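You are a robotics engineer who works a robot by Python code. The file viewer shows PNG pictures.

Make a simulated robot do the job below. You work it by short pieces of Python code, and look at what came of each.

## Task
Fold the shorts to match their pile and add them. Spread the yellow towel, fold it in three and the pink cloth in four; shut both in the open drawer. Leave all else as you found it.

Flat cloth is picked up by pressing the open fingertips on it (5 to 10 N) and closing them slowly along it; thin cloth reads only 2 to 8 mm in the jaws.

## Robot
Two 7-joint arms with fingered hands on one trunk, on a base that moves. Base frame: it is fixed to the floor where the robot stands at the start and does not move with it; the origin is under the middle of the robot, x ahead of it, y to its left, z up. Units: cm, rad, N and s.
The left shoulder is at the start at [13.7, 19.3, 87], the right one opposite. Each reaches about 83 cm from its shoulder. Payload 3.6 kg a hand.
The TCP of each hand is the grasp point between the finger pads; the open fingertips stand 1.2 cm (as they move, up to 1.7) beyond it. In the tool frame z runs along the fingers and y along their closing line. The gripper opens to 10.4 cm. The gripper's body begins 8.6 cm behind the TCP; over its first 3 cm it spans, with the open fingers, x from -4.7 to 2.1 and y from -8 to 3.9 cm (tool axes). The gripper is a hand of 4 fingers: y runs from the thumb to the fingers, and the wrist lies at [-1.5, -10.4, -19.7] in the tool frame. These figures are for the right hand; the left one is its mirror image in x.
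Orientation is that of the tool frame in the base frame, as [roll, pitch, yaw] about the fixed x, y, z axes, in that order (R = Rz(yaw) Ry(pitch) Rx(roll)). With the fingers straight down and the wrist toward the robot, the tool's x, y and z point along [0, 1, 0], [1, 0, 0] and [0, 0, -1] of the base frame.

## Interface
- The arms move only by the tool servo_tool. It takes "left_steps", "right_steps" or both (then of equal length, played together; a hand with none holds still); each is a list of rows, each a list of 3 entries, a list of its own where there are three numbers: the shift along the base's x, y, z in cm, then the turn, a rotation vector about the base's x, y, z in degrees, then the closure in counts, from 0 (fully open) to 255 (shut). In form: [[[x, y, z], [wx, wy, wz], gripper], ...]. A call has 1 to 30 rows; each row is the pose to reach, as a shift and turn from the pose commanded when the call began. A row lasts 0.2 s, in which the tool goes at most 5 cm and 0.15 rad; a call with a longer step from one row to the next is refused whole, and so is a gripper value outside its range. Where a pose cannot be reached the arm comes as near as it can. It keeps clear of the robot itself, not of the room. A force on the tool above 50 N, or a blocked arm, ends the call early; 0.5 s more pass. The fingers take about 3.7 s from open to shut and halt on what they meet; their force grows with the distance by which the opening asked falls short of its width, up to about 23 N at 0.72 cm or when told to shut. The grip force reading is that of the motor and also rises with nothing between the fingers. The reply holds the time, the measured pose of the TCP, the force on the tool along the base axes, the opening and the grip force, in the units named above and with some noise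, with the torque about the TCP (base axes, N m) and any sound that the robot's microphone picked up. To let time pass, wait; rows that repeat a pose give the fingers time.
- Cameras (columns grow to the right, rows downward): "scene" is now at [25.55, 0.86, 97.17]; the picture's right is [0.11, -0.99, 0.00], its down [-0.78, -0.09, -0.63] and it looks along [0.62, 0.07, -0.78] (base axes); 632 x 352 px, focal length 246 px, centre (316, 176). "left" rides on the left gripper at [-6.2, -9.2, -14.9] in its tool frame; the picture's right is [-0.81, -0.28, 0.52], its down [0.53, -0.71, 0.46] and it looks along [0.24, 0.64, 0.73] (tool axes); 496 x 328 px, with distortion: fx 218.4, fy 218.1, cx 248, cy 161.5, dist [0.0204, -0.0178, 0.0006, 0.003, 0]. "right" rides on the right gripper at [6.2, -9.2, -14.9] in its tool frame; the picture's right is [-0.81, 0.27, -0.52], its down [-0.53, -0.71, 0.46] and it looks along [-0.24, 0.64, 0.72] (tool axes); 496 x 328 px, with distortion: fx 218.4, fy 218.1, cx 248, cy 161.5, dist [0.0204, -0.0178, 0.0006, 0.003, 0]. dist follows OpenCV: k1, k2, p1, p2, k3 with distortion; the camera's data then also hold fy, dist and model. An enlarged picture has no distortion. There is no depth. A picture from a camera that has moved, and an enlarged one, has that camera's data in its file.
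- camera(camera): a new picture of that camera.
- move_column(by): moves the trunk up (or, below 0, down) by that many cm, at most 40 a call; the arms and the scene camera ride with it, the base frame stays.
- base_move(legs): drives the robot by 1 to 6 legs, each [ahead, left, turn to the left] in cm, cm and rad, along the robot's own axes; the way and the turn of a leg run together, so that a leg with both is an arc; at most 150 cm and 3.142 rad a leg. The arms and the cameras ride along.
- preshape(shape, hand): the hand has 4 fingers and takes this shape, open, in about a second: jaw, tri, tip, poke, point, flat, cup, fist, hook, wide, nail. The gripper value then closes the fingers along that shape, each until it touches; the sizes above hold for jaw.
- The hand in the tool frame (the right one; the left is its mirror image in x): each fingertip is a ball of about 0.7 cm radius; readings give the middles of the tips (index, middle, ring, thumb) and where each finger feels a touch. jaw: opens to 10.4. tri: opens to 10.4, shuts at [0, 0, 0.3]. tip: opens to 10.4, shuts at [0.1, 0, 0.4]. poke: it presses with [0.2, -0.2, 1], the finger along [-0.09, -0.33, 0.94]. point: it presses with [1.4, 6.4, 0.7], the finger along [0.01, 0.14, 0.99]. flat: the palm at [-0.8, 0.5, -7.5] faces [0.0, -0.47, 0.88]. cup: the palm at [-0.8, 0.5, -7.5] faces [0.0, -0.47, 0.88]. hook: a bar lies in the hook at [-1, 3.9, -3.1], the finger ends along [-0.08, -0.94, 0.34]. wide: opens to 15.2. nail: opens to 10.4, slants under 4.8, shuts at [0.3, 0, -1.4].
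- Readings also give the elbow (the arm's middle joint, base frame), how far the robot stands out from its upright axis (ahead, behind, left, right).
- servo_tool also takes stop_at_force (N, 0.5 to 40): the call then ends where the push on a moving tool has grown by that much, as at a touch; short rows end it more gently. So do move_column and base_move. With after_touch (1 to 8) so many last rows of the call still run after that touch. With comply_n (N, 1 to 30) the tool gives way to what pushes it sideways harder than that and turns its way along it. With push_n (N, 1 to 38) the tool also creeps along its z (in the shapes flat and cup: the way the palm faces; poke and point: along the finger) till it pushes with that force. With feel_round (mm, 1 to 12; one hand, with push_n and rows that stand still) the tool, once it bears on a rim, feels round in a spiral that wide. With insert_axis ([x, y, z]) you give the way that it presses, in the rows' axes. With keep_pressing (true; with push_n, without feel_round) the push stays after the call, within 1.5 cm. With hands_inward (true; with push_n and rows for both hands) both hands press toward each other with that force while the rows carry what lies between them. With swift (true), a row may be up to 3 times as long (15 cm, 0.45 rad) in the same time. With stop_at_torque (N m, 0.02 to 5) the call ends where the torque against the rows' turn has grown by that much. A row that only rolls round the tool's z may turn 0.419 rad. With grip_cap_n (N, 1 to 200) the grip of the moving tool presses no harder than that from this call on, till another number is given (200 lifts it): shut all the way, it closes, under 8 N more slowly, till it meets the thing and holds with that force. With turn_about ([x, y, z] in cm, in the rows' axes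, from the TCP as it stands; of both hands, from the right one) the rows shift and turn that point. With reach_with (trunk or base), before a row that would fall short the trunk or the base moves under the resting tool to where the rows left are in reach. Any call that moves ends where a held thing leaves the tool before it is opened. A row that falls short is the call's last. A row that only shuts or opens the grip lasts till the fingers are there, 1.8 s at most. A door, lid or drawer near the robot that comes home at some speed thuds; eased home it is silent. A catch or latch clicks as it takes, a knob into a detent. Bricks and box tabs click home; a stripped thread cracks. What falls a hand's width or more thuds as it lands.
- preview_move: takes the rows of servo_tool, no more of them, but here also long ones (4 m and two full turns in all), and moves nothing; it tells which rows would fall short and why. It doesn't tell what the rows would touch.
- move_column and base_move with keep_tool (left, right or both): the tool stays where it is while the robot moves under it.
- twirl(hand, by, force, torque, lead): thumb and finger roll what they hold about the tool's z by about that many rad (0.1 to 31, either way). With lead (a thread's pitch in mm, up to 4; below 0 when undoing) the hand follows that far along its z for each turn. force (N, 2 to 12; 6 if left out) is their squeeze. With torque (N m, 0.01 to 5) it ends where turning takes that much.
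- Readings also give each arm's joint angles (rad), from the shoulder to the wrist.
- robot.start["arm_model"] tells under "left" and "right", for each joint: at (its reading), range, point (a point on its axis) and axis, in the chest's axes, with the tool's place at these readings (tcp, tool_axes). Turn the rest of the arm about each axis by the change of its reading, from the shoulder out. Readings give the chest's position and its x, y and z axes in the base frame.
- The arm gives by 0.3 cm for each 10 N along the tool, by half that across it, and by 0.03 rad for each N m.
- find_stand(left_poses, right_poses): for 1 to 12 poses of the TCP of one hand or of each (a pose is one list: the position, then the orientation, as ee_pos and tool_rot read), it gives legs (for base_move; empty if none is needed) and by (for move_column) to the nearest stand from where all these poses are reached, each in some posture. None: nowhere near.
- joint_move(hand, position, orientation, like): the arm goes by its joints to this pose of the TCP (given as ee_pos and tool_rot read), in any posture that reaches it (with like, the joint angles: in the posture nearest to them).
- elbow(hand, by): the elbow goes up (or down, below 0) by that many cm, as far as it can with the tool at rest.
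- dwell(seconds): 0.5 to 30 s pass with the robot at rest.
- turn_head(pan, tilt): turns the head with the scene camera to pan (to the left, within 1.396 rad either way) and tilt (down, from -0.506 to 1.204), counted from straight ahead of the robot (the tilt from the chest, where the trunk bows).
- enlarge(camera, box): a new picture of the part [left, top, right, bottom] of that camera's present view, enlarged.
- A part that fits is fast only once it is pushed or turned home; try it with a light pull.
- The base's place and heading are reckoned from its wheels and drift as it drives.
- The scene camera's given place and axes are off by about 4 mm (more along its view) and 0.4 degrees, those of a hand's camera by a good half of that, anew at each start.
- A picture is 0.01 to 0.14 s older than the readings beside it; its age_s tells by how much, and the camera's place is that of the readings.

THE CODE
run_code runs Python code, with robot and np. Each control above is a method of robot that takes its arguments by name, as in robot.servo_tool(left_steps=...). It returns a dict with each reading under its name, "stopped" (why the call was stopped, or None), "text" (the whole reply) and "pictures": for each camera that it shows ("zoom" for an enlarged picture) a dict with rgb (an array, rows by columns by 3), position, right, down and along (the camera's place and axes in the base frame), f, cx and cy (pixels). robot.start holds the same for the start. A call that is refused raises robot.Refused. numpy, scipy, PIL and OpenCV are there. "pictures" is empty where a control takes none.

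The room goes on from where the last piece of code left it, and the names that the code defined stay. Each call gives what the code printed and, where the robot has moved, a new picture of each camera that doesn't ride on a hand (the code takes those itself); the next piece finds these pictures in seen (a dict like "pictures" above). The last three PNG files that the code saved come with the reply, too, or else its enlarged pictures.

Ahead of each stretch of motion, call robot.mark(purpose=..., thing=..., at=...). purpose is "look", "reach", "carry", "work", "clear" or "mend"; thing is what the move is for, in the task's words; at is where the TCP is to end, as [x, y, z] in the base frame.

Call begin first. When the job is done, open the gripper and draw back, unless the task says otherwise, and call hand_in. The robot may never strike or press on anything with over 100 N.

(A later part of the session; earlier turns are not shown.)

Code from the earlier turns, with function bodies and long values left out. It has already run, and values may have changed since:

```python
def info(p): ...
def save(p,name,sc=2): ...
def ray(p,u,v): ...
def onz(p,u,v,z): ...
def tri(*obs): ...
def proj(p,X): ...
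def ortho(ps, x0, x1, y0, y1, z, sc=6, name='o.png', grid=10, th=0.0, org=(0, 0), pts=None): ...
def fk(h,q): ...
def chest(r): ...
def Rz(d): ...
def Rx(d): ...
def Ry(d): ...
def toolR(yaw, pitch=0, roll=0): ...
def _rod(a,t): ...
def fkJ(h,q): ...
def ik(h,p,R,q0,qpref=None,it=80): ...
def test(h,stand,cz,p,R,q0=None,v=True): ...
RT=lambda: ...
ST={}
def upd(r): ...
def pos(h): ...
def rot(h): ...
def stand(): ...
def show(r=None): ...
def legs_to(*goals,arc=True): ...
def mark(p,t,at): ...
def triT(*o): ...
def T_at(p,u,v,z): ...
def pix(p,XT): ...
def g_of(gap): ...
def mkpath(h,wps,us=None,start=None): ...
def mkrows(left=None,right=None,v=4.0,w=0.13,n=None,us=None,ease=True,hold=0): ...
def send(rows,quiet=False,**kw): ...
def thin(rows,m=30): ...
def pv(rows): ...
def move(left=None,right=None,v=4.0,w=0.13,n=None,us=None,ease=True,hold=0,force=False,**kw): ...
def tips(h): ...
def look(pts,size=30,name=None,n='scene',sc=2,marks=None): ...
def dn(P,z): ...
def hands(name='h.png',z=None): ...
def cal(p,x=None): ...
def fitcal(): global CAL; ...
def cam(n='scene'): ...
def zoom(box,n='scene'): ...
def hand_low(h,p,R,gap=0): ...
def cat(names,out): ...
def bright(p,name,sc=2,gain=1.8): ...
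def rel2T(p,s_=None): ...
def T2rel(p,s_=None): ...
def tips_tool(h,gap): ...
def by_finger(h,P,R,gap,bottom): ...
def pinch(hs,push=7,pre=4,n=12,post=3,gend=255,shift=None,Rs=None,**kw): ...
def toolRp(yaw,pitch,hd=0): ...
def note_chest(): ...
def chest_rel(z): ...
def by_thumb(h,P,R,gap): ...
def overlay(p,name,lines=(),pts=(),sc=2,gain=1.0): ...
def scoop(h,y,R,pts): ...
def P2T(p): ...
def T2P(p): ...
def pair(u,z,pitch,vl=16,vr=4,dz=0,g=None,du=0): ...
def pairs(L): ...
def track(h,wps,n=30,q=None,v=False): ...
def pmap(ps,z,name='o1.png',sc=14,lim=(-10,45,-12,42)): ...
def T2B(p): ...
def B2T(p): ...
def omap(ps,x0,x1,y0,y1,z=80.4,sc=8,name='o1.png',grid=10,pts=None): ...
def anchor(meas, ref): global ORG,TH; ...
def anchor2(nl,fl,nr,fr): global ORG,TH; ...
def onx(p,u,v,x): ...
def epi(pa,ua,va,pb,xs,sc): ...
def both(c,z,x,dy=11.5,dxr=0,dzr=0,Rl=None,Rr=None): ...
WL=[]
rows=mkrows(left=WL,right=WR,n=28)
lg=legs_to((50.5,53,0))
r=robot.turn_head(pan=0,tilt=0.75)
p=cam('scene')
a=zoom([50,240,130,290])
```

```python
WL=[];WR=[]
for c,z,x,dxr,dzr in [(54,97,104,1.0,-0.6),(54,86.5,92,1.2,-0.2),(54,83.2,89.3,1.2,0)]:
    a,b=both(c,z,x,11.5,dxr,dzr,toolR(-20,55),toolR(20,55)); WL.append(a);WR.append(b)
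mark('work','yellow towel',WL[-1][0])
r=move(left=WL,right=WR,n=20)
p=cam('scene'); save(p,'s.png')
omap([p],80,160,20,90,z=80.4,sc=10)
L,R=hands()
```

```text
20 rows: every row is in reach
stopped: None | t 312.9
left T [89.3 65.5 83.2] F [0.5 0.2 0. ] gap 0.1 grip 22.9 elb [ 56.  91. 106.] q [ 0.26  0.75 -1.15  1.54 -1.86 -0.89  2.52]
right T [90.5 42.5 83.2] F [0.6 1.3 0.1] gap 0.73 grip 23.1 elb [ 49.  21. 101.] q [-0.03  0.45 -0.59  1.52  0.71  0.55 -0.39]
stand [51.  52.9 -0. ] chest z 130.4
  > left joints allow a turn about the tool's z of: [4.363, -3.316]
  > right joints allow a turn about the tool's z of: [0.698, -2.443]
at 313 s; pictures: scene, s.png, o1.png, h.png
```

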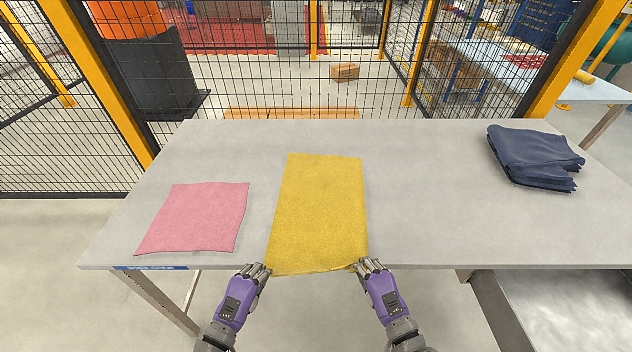

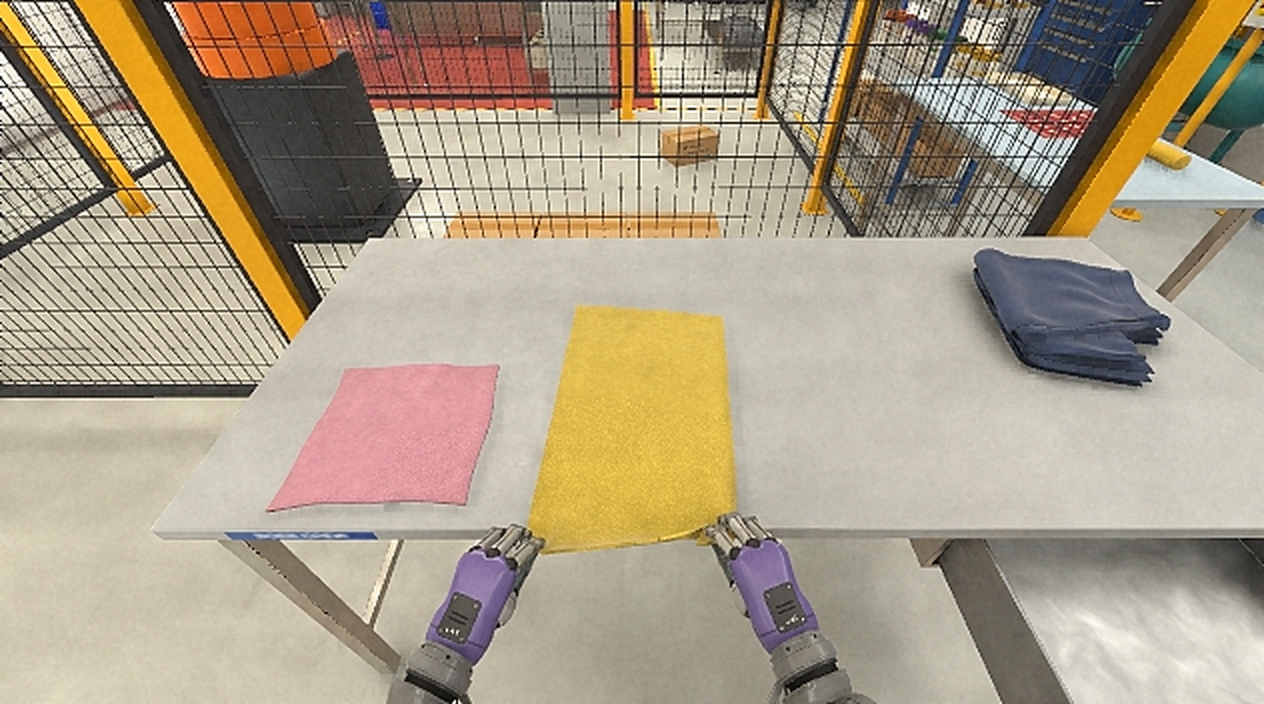

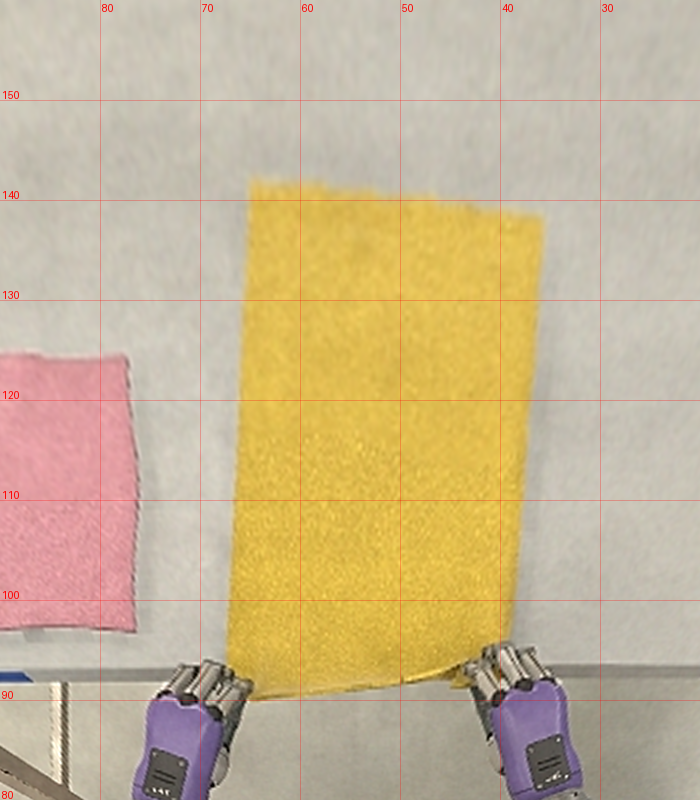

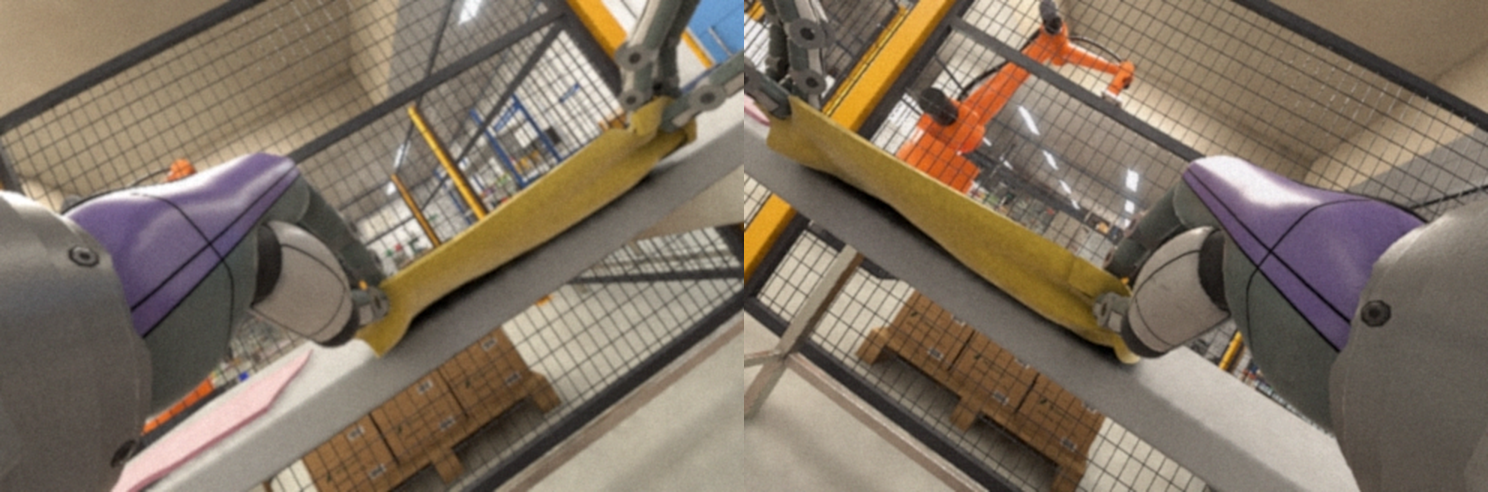

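```python
g5=g_of(5.5); print(g5)
mark('clear','yellow towel',(82,42,82.5))
r=move(left=[((89,65.3,82.6),toolR(-18,58),g_of(2.5)),((84,65,82),toolR(-12,65),g5)],
       right=[((90.0,42.3,83.2),toolR(18,58),g_of(2.5)),((81.5,42,82),toolR(12,65),g5)],us=[0.45,1],n=11,ease=False)
p=cam('scene'); save(p,'s.png')
omap([p],80,160,20,90,z=80.4,sc=10)
L,R=hands()
```

```text
120
11 rows: every row is in reach
stopped: None | t 315.6
left T [84. 65. 82.] F [0.3 0.9 0.1] gap 5.21 grip 0.1 elb [ 53.  87. 103.] q [ 0.14  0.61 -1.18  1.38 -2.   -1.23  2.53]
right T [81.5 42.  82. ] F [0.3 1.3 0.2] gap 5.39 grip 0.1 elb [ 44.  24. 102.] q [-0.2   0.37 -0.61  1.4   0.6   0.99 -0.41]
stand [51.  52.9 -0. ] chest z 130.4
  > left joints allow a turn about the tool's z of: [2.793, -1.222]
  > right joints allow a turn about the tool's z of: [0.524, -5.061]
at 316 s; pictures: scene, s.png, o1.png, h.png
```

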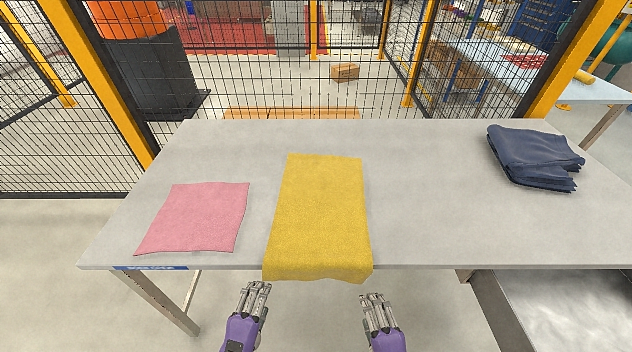

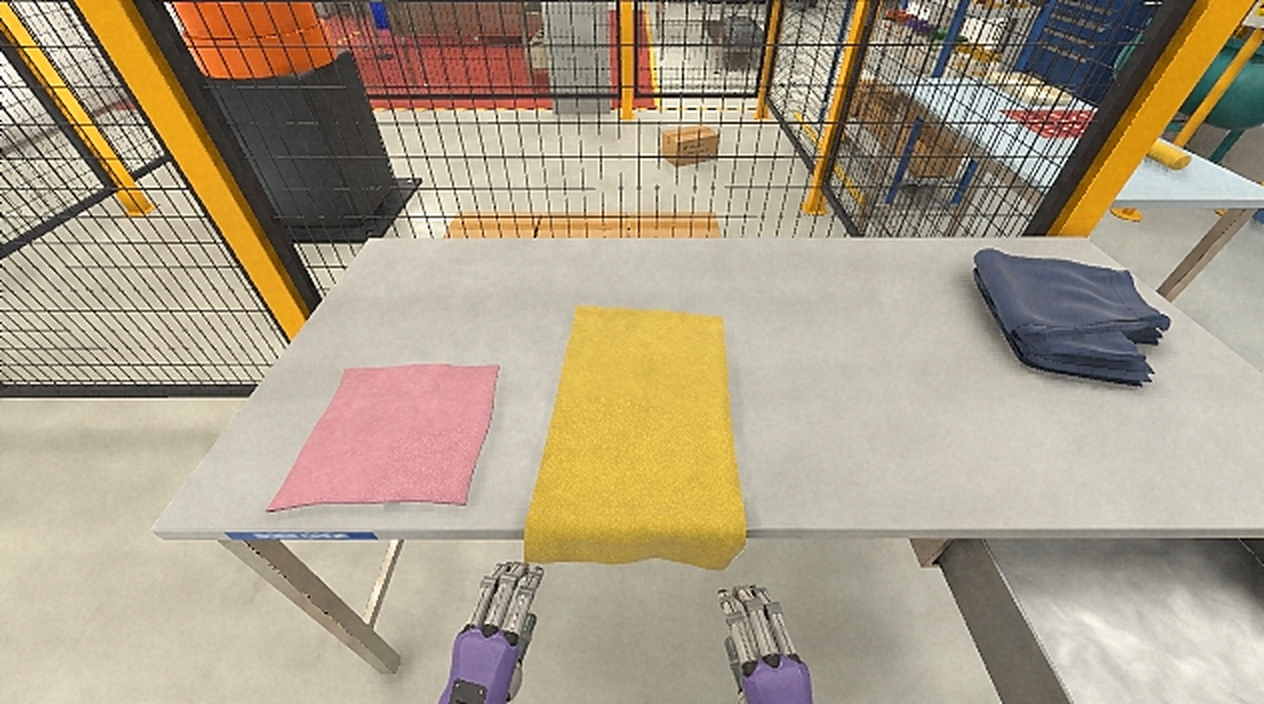

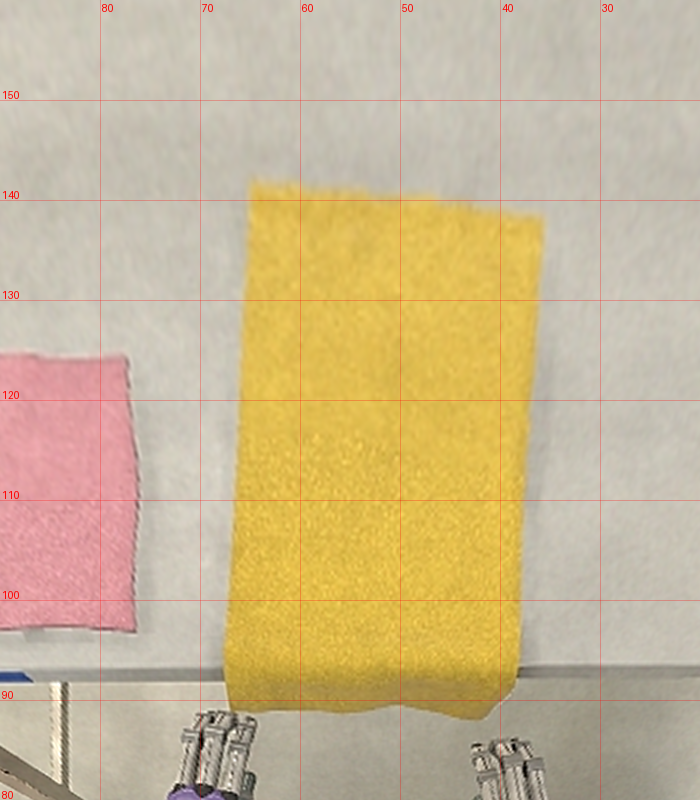

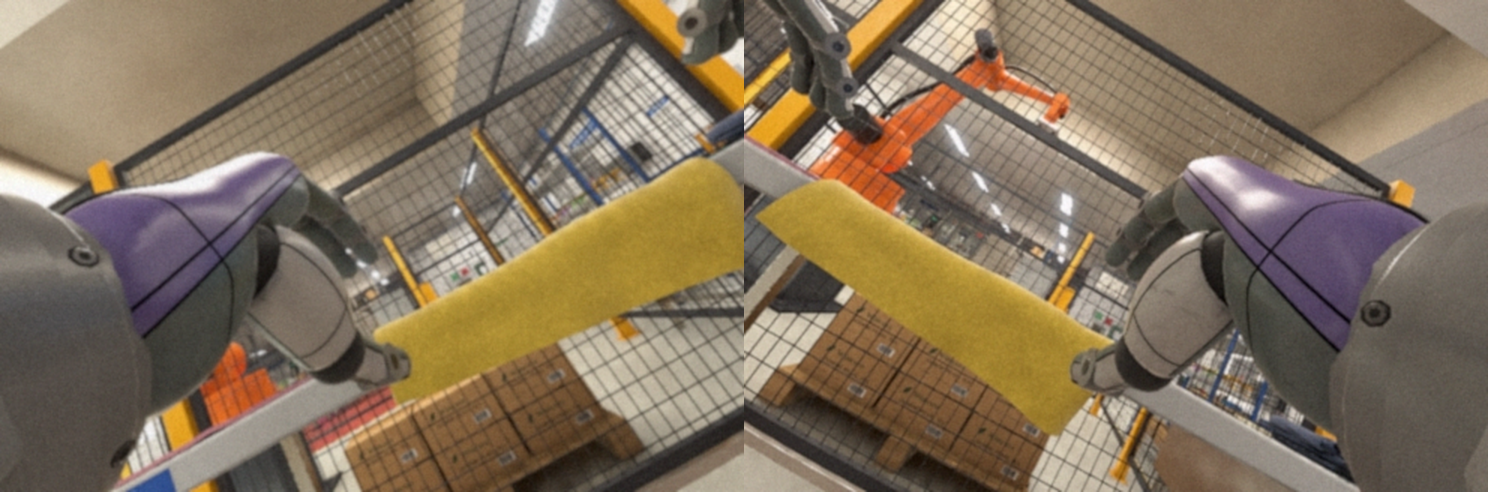

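```python
z1=zoom([250,245,390,300]); save(z1,'z1.png',sc=2)
bright(L,'L.png',sc=2,gain=1.3); bright(R,'R.png',sc=2,gain=1.3)
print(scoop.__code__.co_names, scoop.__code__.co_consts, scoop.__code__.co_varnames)
print(by_thumb('left',np.array([90,64,77.]),toolR(-15,70),5), by_thumb('right',np.array([90,42,77.]),toolR(15,70),5))
print(tips_tool('left',5),tips_tool('left',0.5))
print(scoop('left',64,toolR(-15,70),[(90,77,5)]))
```

```text
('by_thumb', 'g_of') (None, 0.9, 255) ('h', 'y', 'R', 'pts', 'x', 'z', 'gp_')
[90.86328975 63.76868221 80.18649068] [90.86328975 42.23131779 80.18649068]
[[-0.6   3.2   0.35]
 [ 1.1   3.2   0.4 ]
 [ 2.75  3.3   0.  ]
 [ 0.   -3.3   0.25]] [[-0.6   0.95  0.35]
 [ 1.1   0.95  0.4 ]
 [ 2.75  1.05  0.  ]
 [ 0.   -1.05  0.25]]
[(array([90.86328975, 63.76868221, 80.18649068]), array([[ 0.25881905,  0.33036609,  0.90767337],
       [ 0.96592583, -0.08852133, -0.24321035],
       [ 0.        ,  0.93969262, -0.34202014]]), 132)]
at 316 s; pictures: z1.png, L.png, R.png
```

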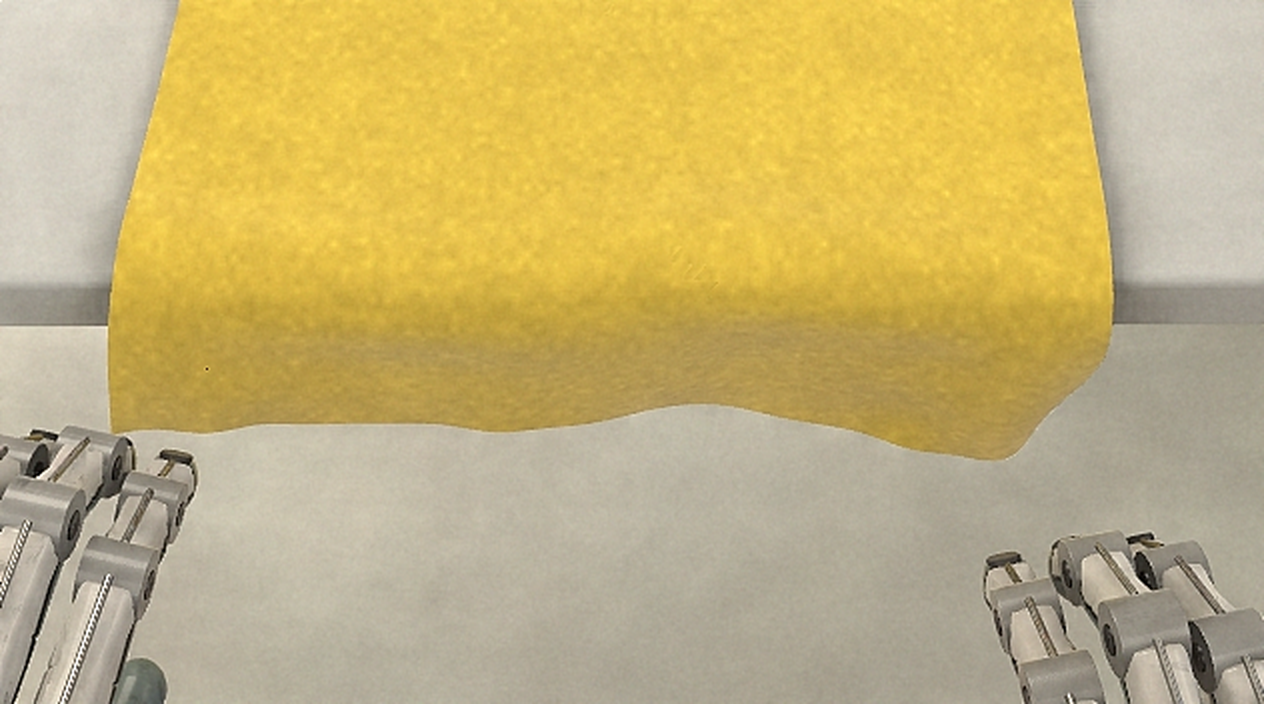

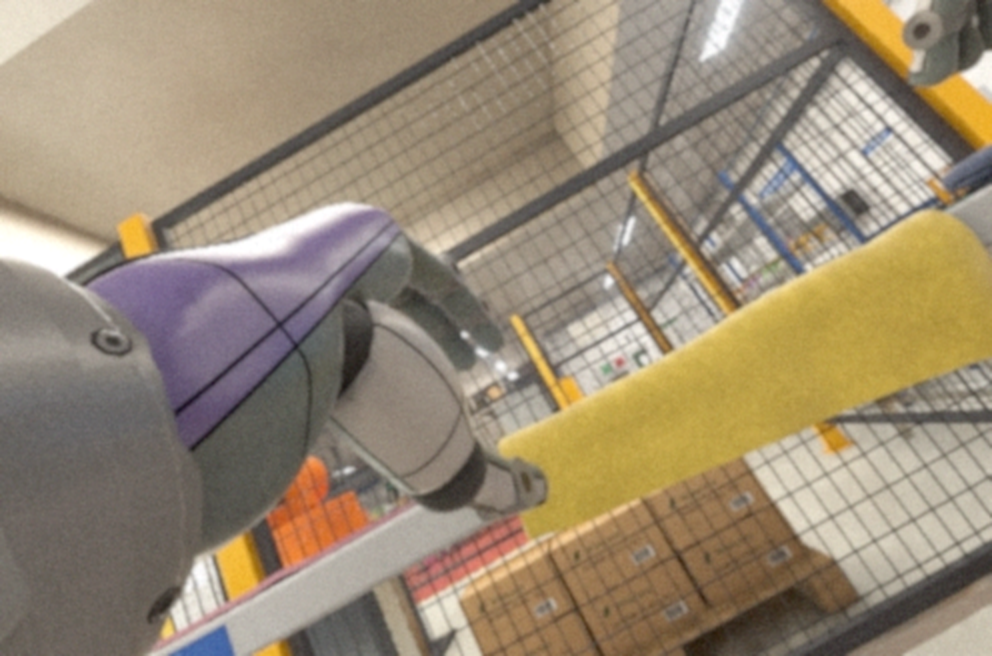

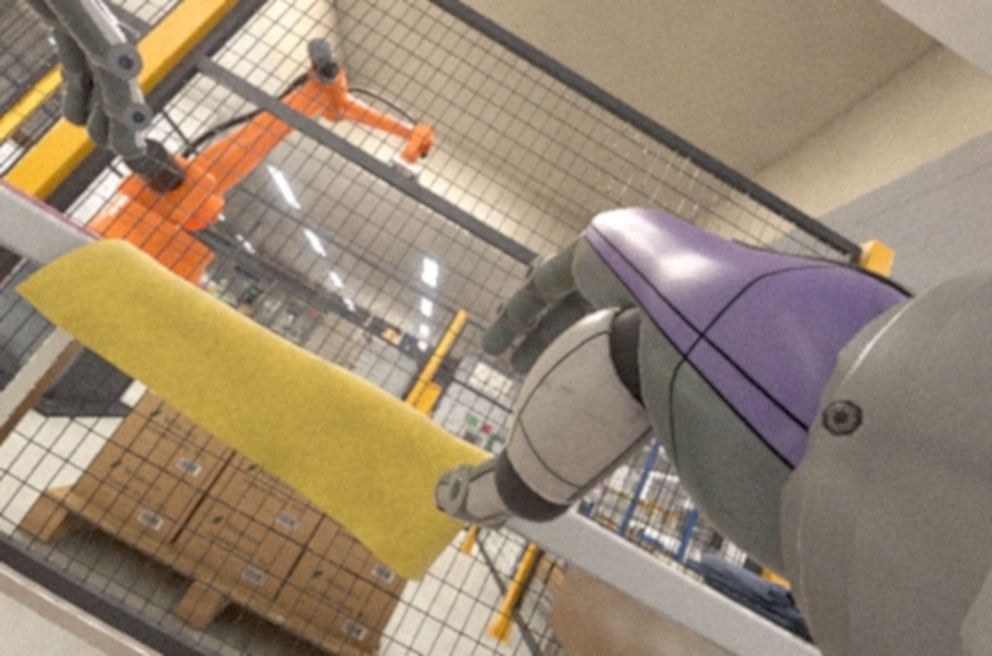

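```python
print('left corner',triT((z1,112/2,432/2),(L,529/2,538/2),(R,14/2,290/2)))
print('right corner',triT((z1,1005/2,460/2),(R,417/2,580/2)))
# hem points: intersect scene hem rays with R-camera hem line
for x in [88,89,90,91,92,93]:
    print(x,[onx(R,u/2,v/2,x).round(1).tolist() for u,v in [(417,580),(370,548),(320,508),(200,425),(70,335)]], [onx(z1,u/2,v/2,x).round(1).tolist() for u,v in [(1005,460),(900,445),(700,404),(200,432),(1108,355)]])
zr=zoom([260,145,370,170]); save(zr,'z2.png',sc=2)
```

```text
left corner (array([90.9, 67.9, 75.6]), [0.08, 0.27, 0.26])
right corner (array([91.6, 40.2, 72.2]), [0.39, 0.39])
88 [[88.0, 40.3, 73.2], [88.0, 43.2, 73.5], [88.0, 46.4, 74.0], [88.0, 53.7, 74.7], [88.0, 61.6, 75.4]] [[88.0, 42.0, 80.8], [88.0, 45.0, 81.7], [88.0, 50.5, 84.1], [88.0, 64.0, 82.3], [88.0, 40.1, 87.1]]
89 [[89.0, 40.1, 73.0], [89.0, 43.1, 73.2], [89.0, 46.4, 73.7], [89.0, 54.1, 74.5], [89.0, 62.3, 75.2]] [[89.0, 41.6, 78.4], [89.0, 44.7, 79.4], [89.0, 50.4, 81.9], [89.0, 64.5, 80.0], [89.0, 39.7, 85.0]]
90 [[90.0, 40.0, 72.7], [90.0, 43.1, 73.0], [90.0, 46.5, 73.5], [90.0, 54.4, 74.2], [90.0, 63.0, 75.0]] [[90.0, 41.2, 76.1], [90.0, 44.4, 77.1], [90.0, 50.3, 79.7], [90.0, 64.9, 77.8], [90.0, 39.2, 82.9]]
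91 [[91.0, 39.8, 72.4], [91.0, 43.0, 72.7], [91.0, 46.6, 73.3], [91.0, 54.8, 74.0], [91.0, 63.7, 74.8]] [[91.0, 40.8, 73.8], [91.0, 44.1, 74.8], [91.0, 50.2, 77.5], [91.0, 65.3, 75.5], [91.0, 38.7, 80.8]]
92 [[92.0, 39.7, 72.2], [92.0, 43.0, 72.4], [92.0, 46.7, 73.0], [92.0, 55.2, 73.8], [92.0, 64.4, 74.6]] [[92.0, 40.4, 71.4], [92.0, 43.8, 72.5], [92.0, 50.2, 75.3], [92.0, 65.7, 73.2], [92.0, 38.2, 78.7]]
93 [[93.0, 39.5, 71.9], [93.0, 43.0, 72.2], [93.0, 46.8, 72.8], [93.0, 55.6, 73.6], [93.0, 65.1, 74.4]] [[93.0, 40.0, 69.1], [93.0, 43.5, 70.2], [93.0, 50.1, 73.1], [93.0, 66.2, 70.9], [93.0, 37.7, 76.6]]
at 316 s; pictures: z2.png
```

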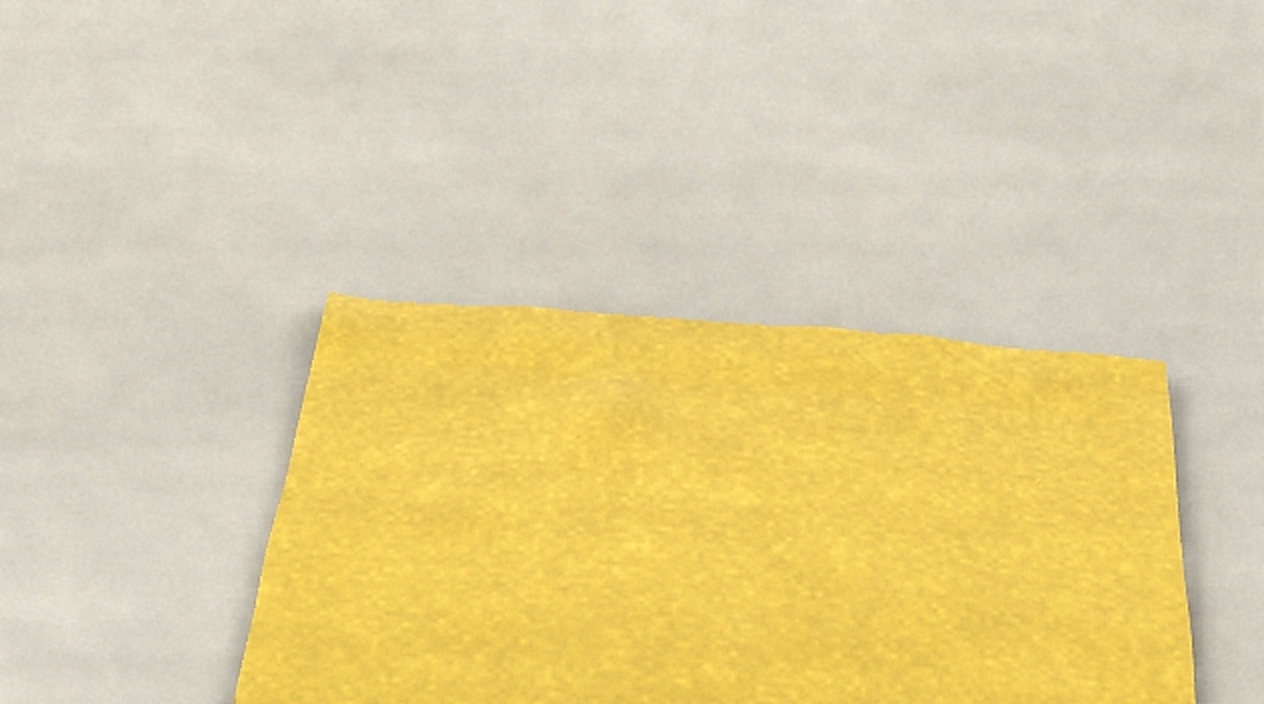

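```python
RL=toolR(-15,78); RR=toolR(15,78)
SL=[(85.5,73.3,7.6),(92.8,73.5,7.8),(92.6,76.4,6.0),(91.2,77.8,4.5),(90.4,79.5,2.8)]
SR=[(85,70.3,9.3),(94.0,70.5,10.2),(93.6,73.9,8),(90.3,75.6,5.3),(87.6,79.3,2.8)]
WL=scoop('left',64.5,RL,SL); WR=scoop('right',43,RR,SR)
for cz in (123,120):
  for h,W in (('left',WL),('right',WR)):
    q=ST[h+'_joint angles']
    for w in (W[1],W[-1]): test(h,(51,53,0),cz,w[0],w[1],q)
for h,W in (('left',WL),('right',WR)):
    for w,s in zip(W,SL if h=='left' else SR):
        t=w[0]+tips_tool(h,s[2])@w[1].T; print(h,w[0].round(1),t[[0,2,3]].round(1).tolist())
print()
for st in (66,70):
  for h,y,s in (('left',62.5,-1),('right',40.5,1)):
    for pit in (0,-20):
        test(h,(st,53,0),123,np.array([120,y,83]),toolR(15*s,pit),ST[h+'_joint angles'])
```

```text
left [94. 64. 78.] err 0.1 q [ 0.86  0.54 -1.82  1.2  -1.66 -1.65  2.57] marg 0.36 j6 elb [17. 33. 97.] wr [22. 18. 72.]
left [91. 64. 82.] err 0.1 q [ 0.81  0.67 -1.76  1.47 -1.74 -1.61  2.43] marg 0.39 j6 elb [15. 36. 98.] wr [19. 18. 76.]
right [95. 43. 76.] err 0.1 q [ 0.3   0.2  -0.49  1.04  0.31  1.15 -0.11] marg 0.60 j2 elb [  5. -24.  91.] wr [ 24. -17.  70.]
right [88. 43. 82.] err 0.1 q [-0.01  0.28 -0.42  1.49  0.28  1.02 -0.19] marg 0.68 j2 elb [ -4. -27.  93.] wr [ 16. -17.  75.]
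left [94. 64. 78.] err 0.1 q [ 0.88  0.64 -1.75  1.4  -1.72 -1.59  2.47] marg 0.42 j6 elb [17. 36. 95.] wr [22. 18. 72.]
left [91. 64. 82.] err 0.1 q [ 0.82  0.76 -1.68  1.63 -1.79 -1.55  2.35] marg 0.46 j6 elb [15. 39. 96.] wr [19. 18. 76.]
right [95. 43. 76.] err 0.1 q [ 0.25  0.23 -0.44  1.26  0.29  1.03 -0.14] marg 0.63 j2 elb [  3. -25.  89.] wr [ 24. -17.  70.]
right [88. 43. 82.] err 0.1 q [-0.04  0.29 -0.38  1.66  0.27  0.93 -0.2 ] marg 0.69 j2 elb [ -6. -27.  91.] wr [ 16. -17.  75.]
left [86.2 64.3 77.9] [[87.3, 63.4, 82.2], [87.8, 66.7, 82.4], [85.5, 64.5, 73.3]]
left [93.5 64.3 78.1] [[94.6, 63.4, 82.6], [95.2, 66.7, 82.7], [92.8, 64.5, 73.5]]
left [93.1 64.4 80.2] [[94.0, 63.5, 83.7], [94.6, 66.8, 83.9], [92.6, 64.5, 76.4]]
left [91.6 64.4 80.8] [[92.3, 63.6, 83.6], [92.9, 66.9, 83.8], [91.2, 64.5, 77.8]]
left [90.6 64.4 81.7] [[91.2, 63.7, 83.7], [91.8, 67.0, 83.9], [90.4, 64.5, 79.5]]
right [85.9 43.2 75.7] [[87.1, 44.2, 80.8], [87.7, 40.9, 81.0], [85.0, 43.0, 70.3]]
right [94.9 43.3 76.3] [[96.3, 44.2, 81.9], [96.8, 40.9, 82.1], [94.0, 43.0, 70.5]]
right [94.3 43.2 78.6] [[95.4, 44.1, 83.2], [96.0, 40.8, 83.3], [93.6, 43.0, 73.9]]
right [90.8 43.1 79. ] [[91.6, 44.0, 82.2], [92.2, 40.7, 82.4], [90.3, 43.0, 75.6]]
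right [87.8 43.1 81.5] [[88.4, 43.8, 83.5], [89.0, 40.5, 83.7], [87.6, 43.0, 79.3]]

left [120.  62.  83.] err 0.0 q [ 0.99  0.51 -0.83  1.71  0.43 -1.19  0.57] marg 0.80 j4 elb [ 23.  33. 100.] wr [ 44.  14. 103.]
left [120.  62.  83.] err 0.0 q [ 1.19  0.37 -0.85  1.4   0.67 -1.46  0.43] marg 0.55 j6 elb [ 28.  29. 102.] wr [ 51.  12. 105.]
right [120.  40.  83.] err 0.0 q [ 0.97  0.59 -0.8   1.72  0.49 -1.15  0.53] marg 0.79 j4 elb [ 22. -35. 100.] wr [ 44. -17. 103.]
right [120.  40.  83.] err 0.0 q [ 1.17  0.44 -0.83  1.43  0.7  -1.45  0.39] marg 0.56 j6 elb [ 27. -31. 103.] wr [ 51. -15. 105.]
left [120.  62.  83.] err 0.0 q [ 0.9   0.57 -0.83  1.87  0.39 -1.24  0.64] marg 0.64 j4 elb [20. 34. 99.] wr [ 40.  14. 103.]
left [120.  62.  83.] err 0.0 q [ 1.12  0.45 -0.87  1.61  0.66 -1.51  0.53] marg 0.50 j6 elb [ 26.  31. 102.] wr [ 47.  12. 105.]
right [120.  40.  83.] err 0.0 q [ 0.88  0.65 -0.8   1.89  0.44 -1.19  0.61] marg 0.63 j4 elb [ 19. -37. 100.] wr [ 40. -17. 103.]
right [120.  40.  83.] err 0.0 q [ 1.1   0.52 -0.85  1.63  0.7  -1.48  0.49] marg 0.52 j6 elb [ 25. -33. 102.] wr [ 47. -15. 105.]
at 316 s; pictures: none, as the robot has not moved
```

```python
mark('reach','yellow towel',WL[-1][0])
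r=robot.move_column(by=-7); upd(r); show(r)
r=move(left=WL[:3],right=WR[:3],us=[0.35,0.72,1],n=15,stop_at_force=8) if False else move(left=WL[:3],right=WR[:3],us=[0.35,0.72,1],n=15)
p=cam('scene'); save(p,'s.png')
L,R=hands()
```

```text
stopped: None | t 317.7
left T [84.1 65.  75. ] F [ 0.2  0.8 -0.1] gap 5.21 grip 0.0 elb [54. 88. 96.] q [ 0.28  0.65 -1.18  1.46 -2.02 -1.28  2.48]
right T [81.6 42.  75.1] F [ 0.1  0.5 -0.1] gap 5.39 grip 0.0 elb [43. 27. 95.] q [-0.17  0.25 -0.39  1.48  0.29  0.95 -0.24]
stand [51.  52.9 -0. ] chest z 123.04
15 rows: every row is in reach
stopped: None | t 321.2
left T [93.1 64.3 80.2] F [0.4 0.9 0.1] gap 5.63 grip 0.1 elb [60. 87. 95.] q [ 0.48  0.58 -1.16  1.33 -2.11 -1.31  2.63]
right T [94.3 43.2 78.5] F [0.6 1.2 0.1] gap 7.98 grip 0.0 elb [54. 28. 92.] q [ 0.22  0.19 -0.42  1.2   0.25  1.06 -0.12]
stand [51.  52.9 -0. ] chest z 123.06
  > left joints allow a turn about the tool's z of: [2.618, -0.873]
  > right joints allow a turn about the tool's z of: [0.698, -4.538]
at 322 s; pictures: scene, s.png, h.png
```

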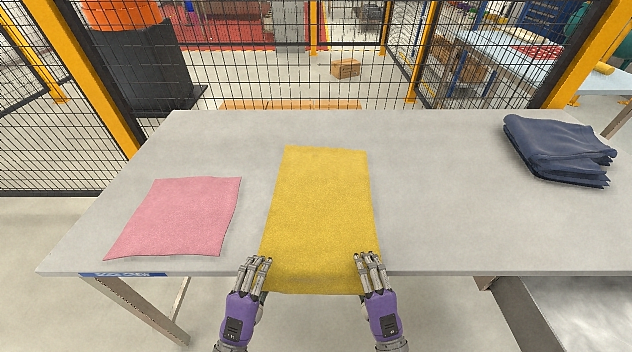

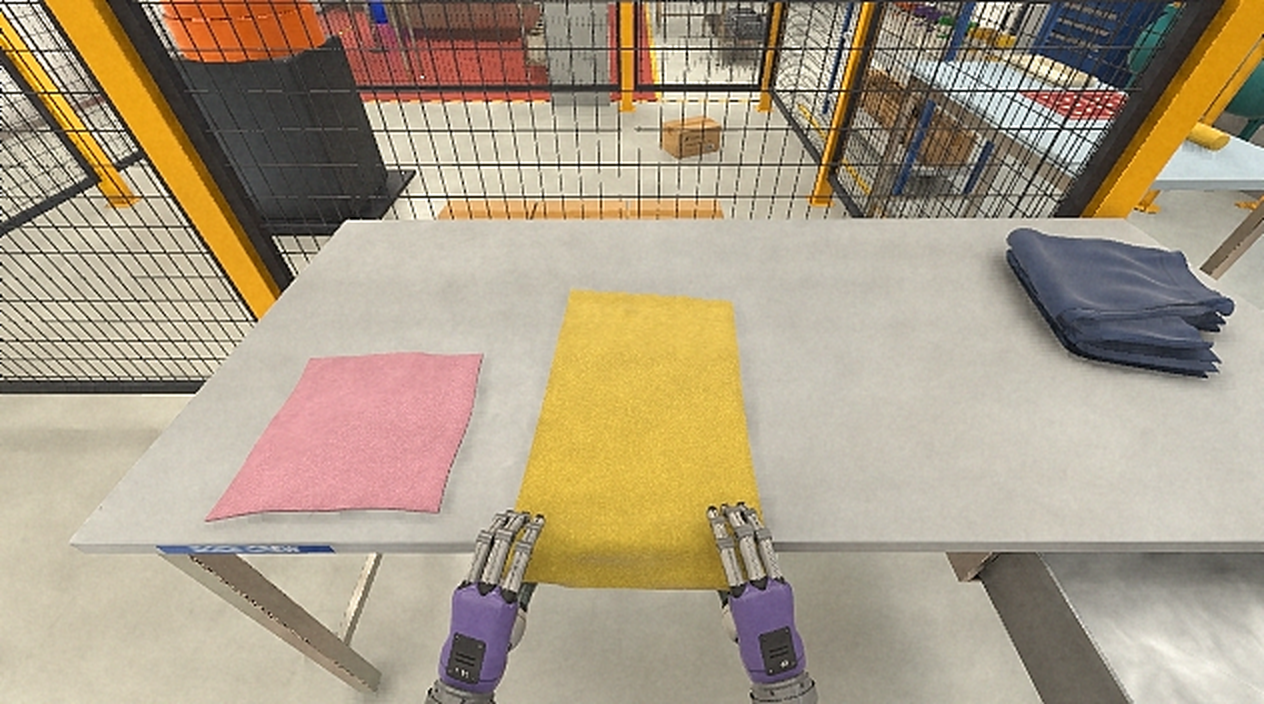

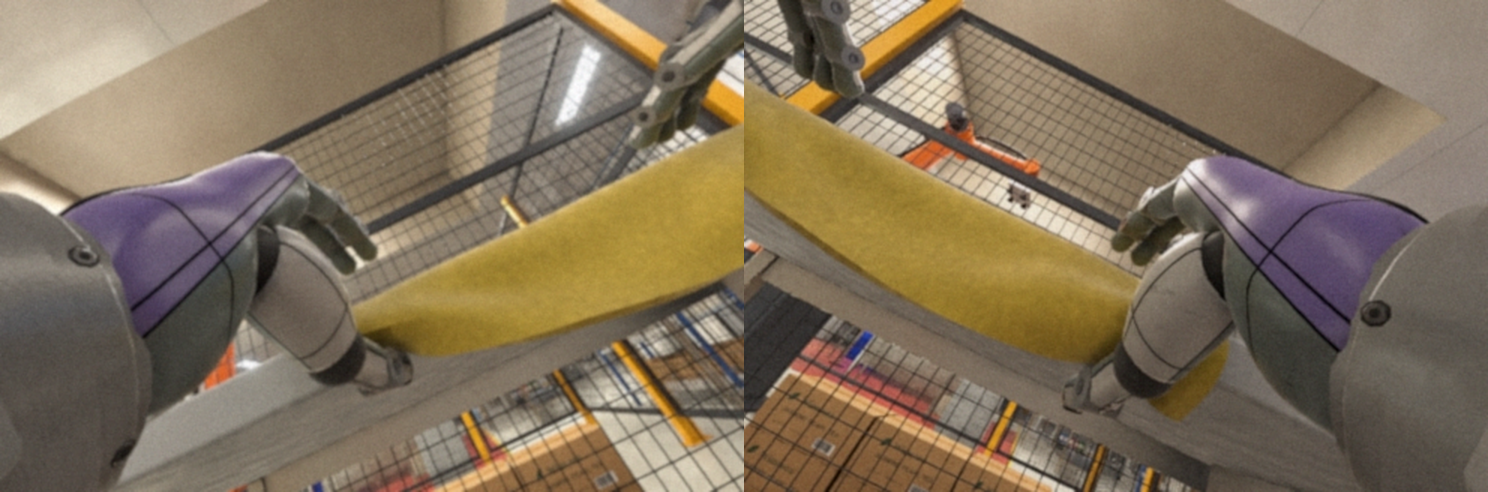

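```python
a=zoom([190,170,340,280],'left'); save(a,'z1.png',sc=2)
b=zoom([180,170,350,290],'right'); save(b,'z2.png',sc=2)
c=zoom([340,240,410,320]); save(c,'z3.png',sc=1)
```

```text
at 322 s; pictures: z1.png, z2.png, z3.png
```

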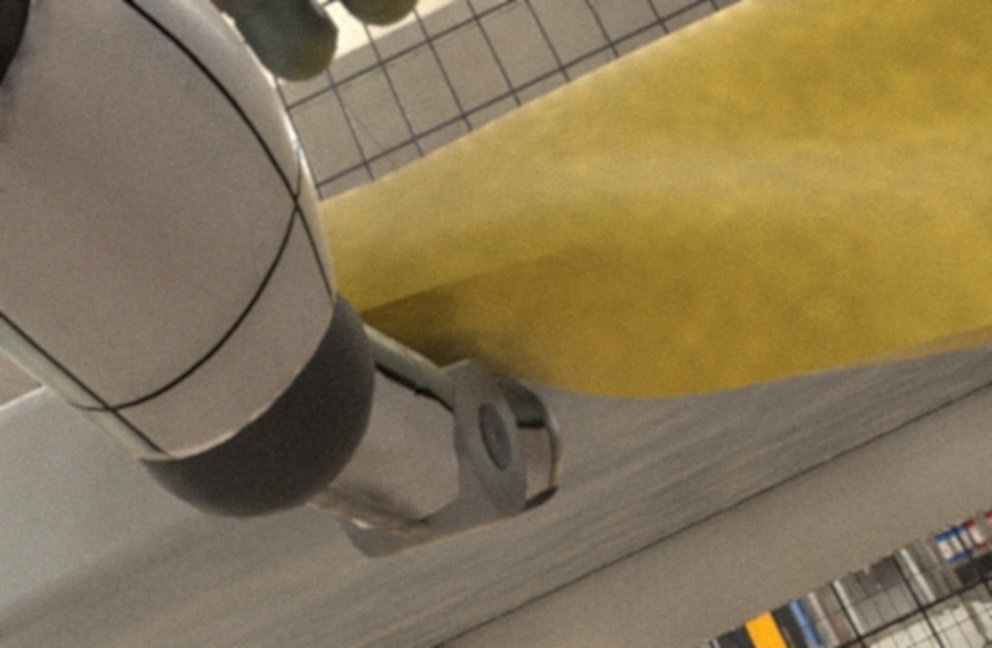

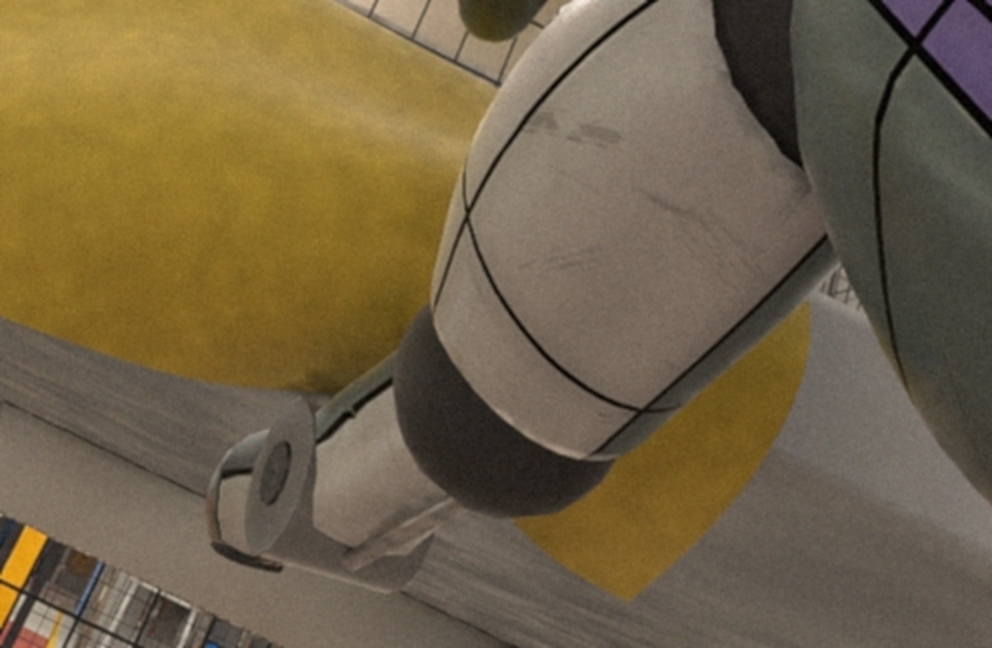

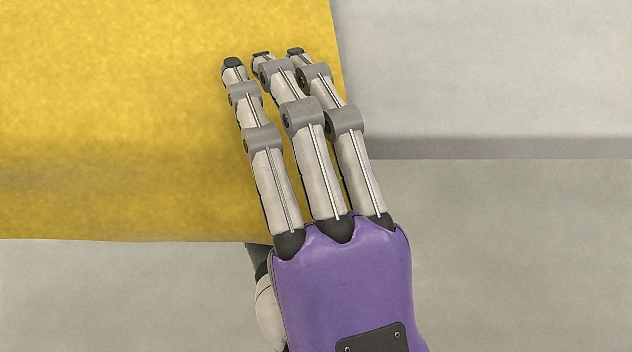

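```python
print([T_at(p,u/2,v/2,z).round(1) for u,v in [(540,585),(630,589),(720,590)] for z in (78,77)])
SL=[(91.6,76.0,5.0),(90.4,76.7,4.2),(89.8,78.0,3.6)]
SR=[(91.8,73.7,6.5),(89.6,74.9,5.0),(87.8,77.3,3.8)]
WL=scoop('left',64.5,RL,SL); WR=scoop('right',43,RR,SR)
r=move(left=WL,right=WR,n=10)
p=cam('scene'); 
a=zoom([190,150,340,260],'left'); save(a,'z1.png',sc=2)
b=zoom([180,150,350,270],'right'); save(b,'z2.png',sc=2)
c=zoom([220,240,410,330]); save(c,'z3.png',sc=2)
```

```text
[array([89.5, 63.5, 78. ]), array([89.9, 63.7, 77. ]), array([89.1, 53.5, 78. ]), array([89.5, 53.5, 77. ]), array([89. , 43.5, 78. ]), array([89.4, 43.4, 77. ])]
10 rows: every row is in reach
stopped: None | t 323.9
left T [90.1 64.4 80.5] F [ 0.1  0.8 -0.1] gap 3.74 grip 0.0 elb [58. 88. 95.] q [ 0.42  0.62 -1.17  1.4  -2.12 -1.35  2.58]
right T [88.1 43.1 80. ] F [ 0.3  1.5 -0.6] gap 3.85 grip 0.2 elb [48. 27. 93.] q [ 0.02  0.23 -0.41  1.4   0.24  1.06 -0.16]
stand [51.  52.9 -0. ] chest z 123.06
  > left joints allow a turn about the tool's z of: [2.618, -0.873]
  > right joints allow a turn about the tool's z of: [0.698, -5.061]
at 324 s; pictures: scene, z1.png, z2.png, z3.png
```

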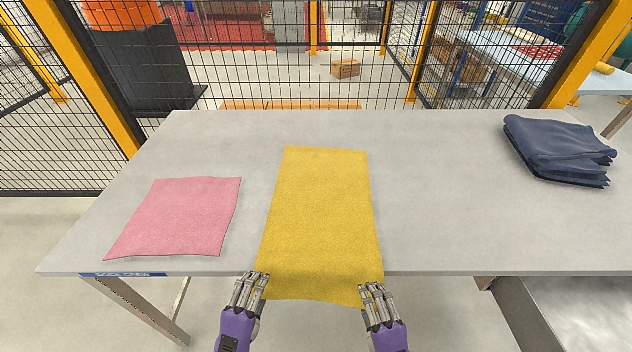

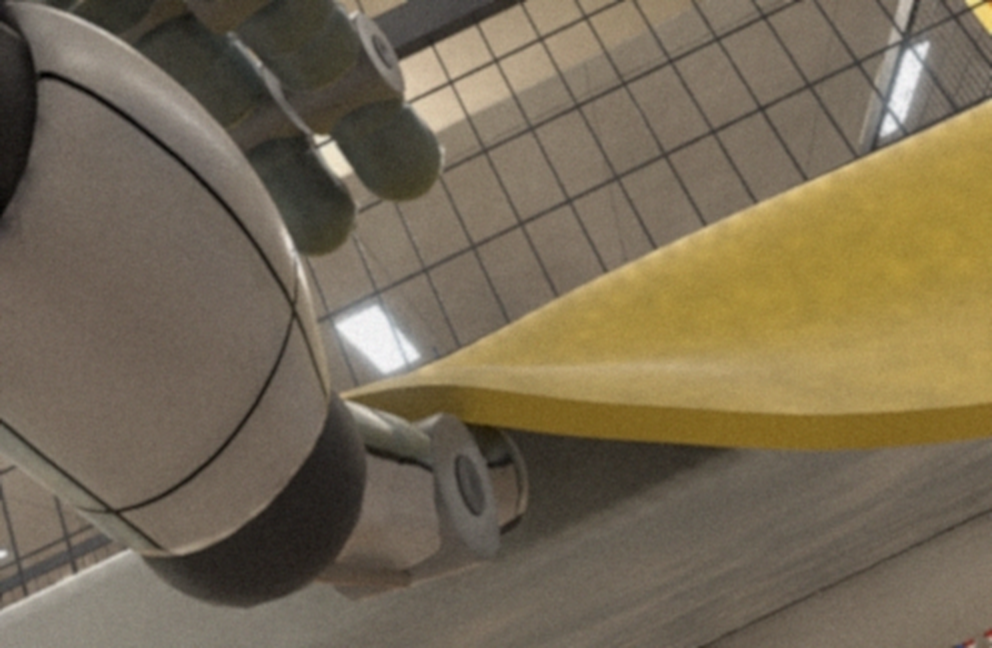

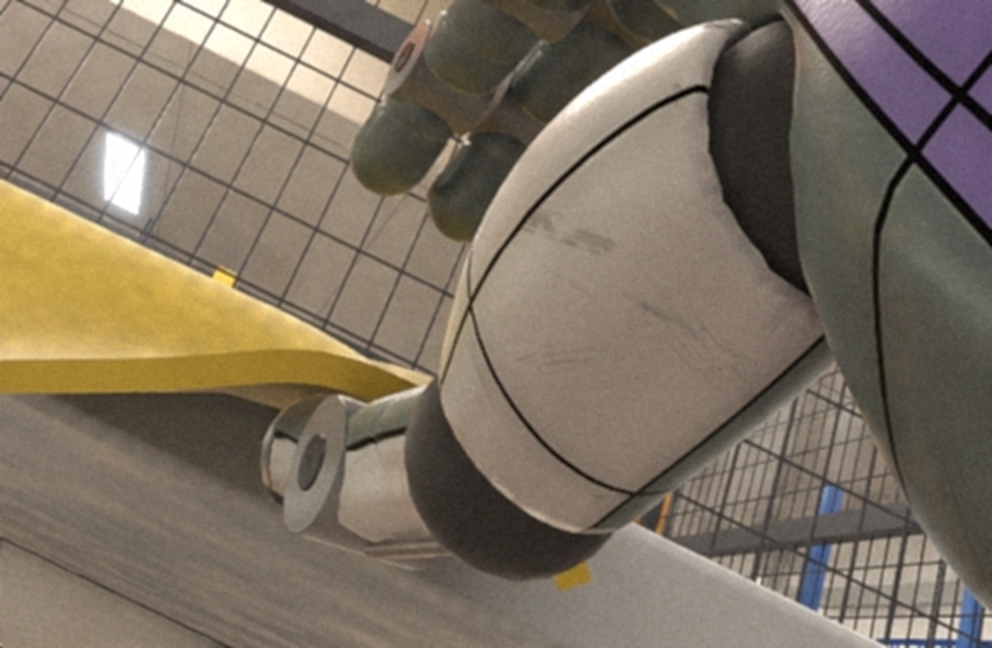

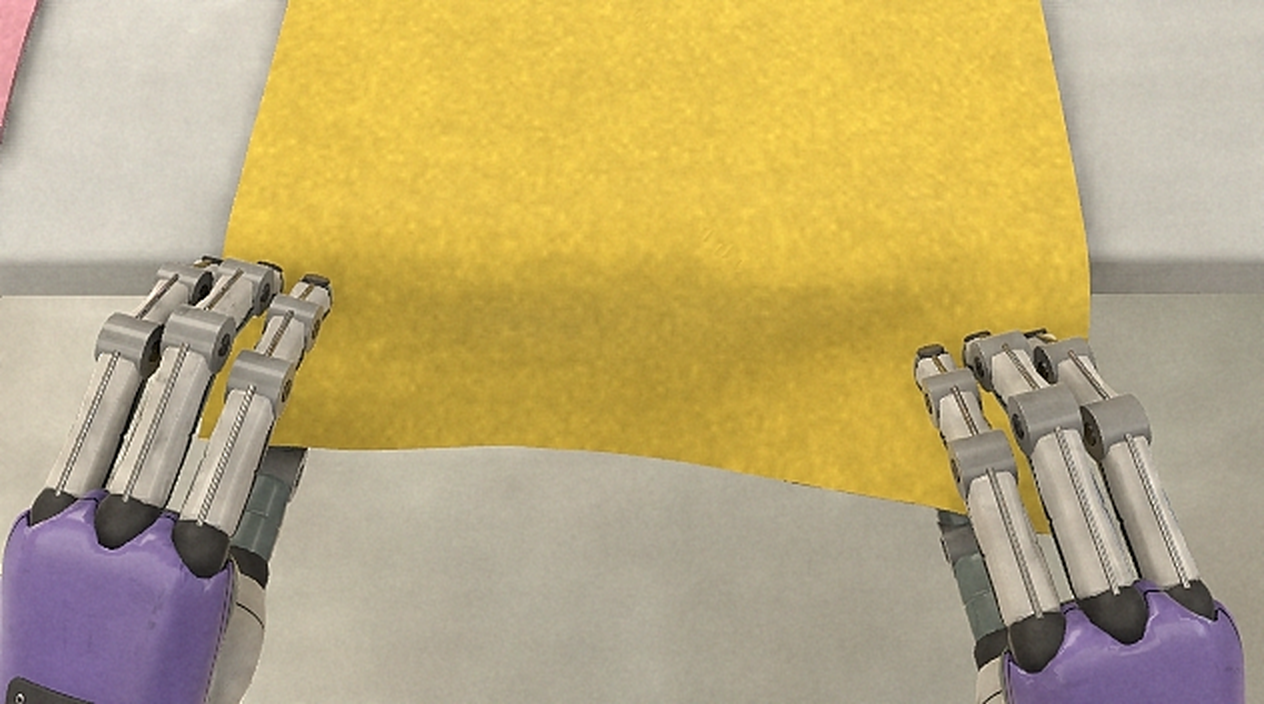

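```python
print(T_at(c,290/2,447/2,79.0),T_at(c,955/2,512/2,78.5),T_at(c,200/2,437/2,78.5),T_at(c,1050/2,535/2,78))
SL=[(90.0,78.9,1.5),(90.2,79.3,0.3)]
SR=[(87.6,78.6,1.5),(87.6,79.2,0.3)]
WL=scoop('left',64.5,RL,SL); WR=scoop('right',43,RR,SR)
r=move(left=WL,right=WR,n=8,ease=False,hold=3)
c=zoom([220,240,410,330]); save(c,'z3.png',sc=2)
L,R=hands()
```

```text
[87.7 64.5 79. ] [86.  43.2 78.5] [88.1 67.6 78.5] [85.5 40.2 78. ]
11 rows: every row is in reach
stopped: None | t 328.3
left T [90.2 64.5 80.3] F [0.  0.7 0. ] gap 0.14 grip 23.2 elb [58. 88. 95.] q [ 0.43  0.61 -1.18  1.38 -2.13 -1.36  2.6 ]
right T [87.6 43.  80.2] F [ 0.4  1.2 -0.3] gap 0.21 grip 23.0 elb [47. 27. 93.] q [ 0.    0.24 -0.41  1.41  0.24  1.07 -0.16]
stand [51.  52.9 -0. ] chest z 123.06
  > left_mean force: [-0.2, 0.8, 0.0]
  > right_mean force: [-0.02, 1.41, -0.24]
  > left joints allow a turn about the tool's z of: [2.618, -0.873]
  > right joints allow a turn about the tool's z of: [0.698, -4.887]
at 328 s; pictures: scene, z3.png, h.png
```

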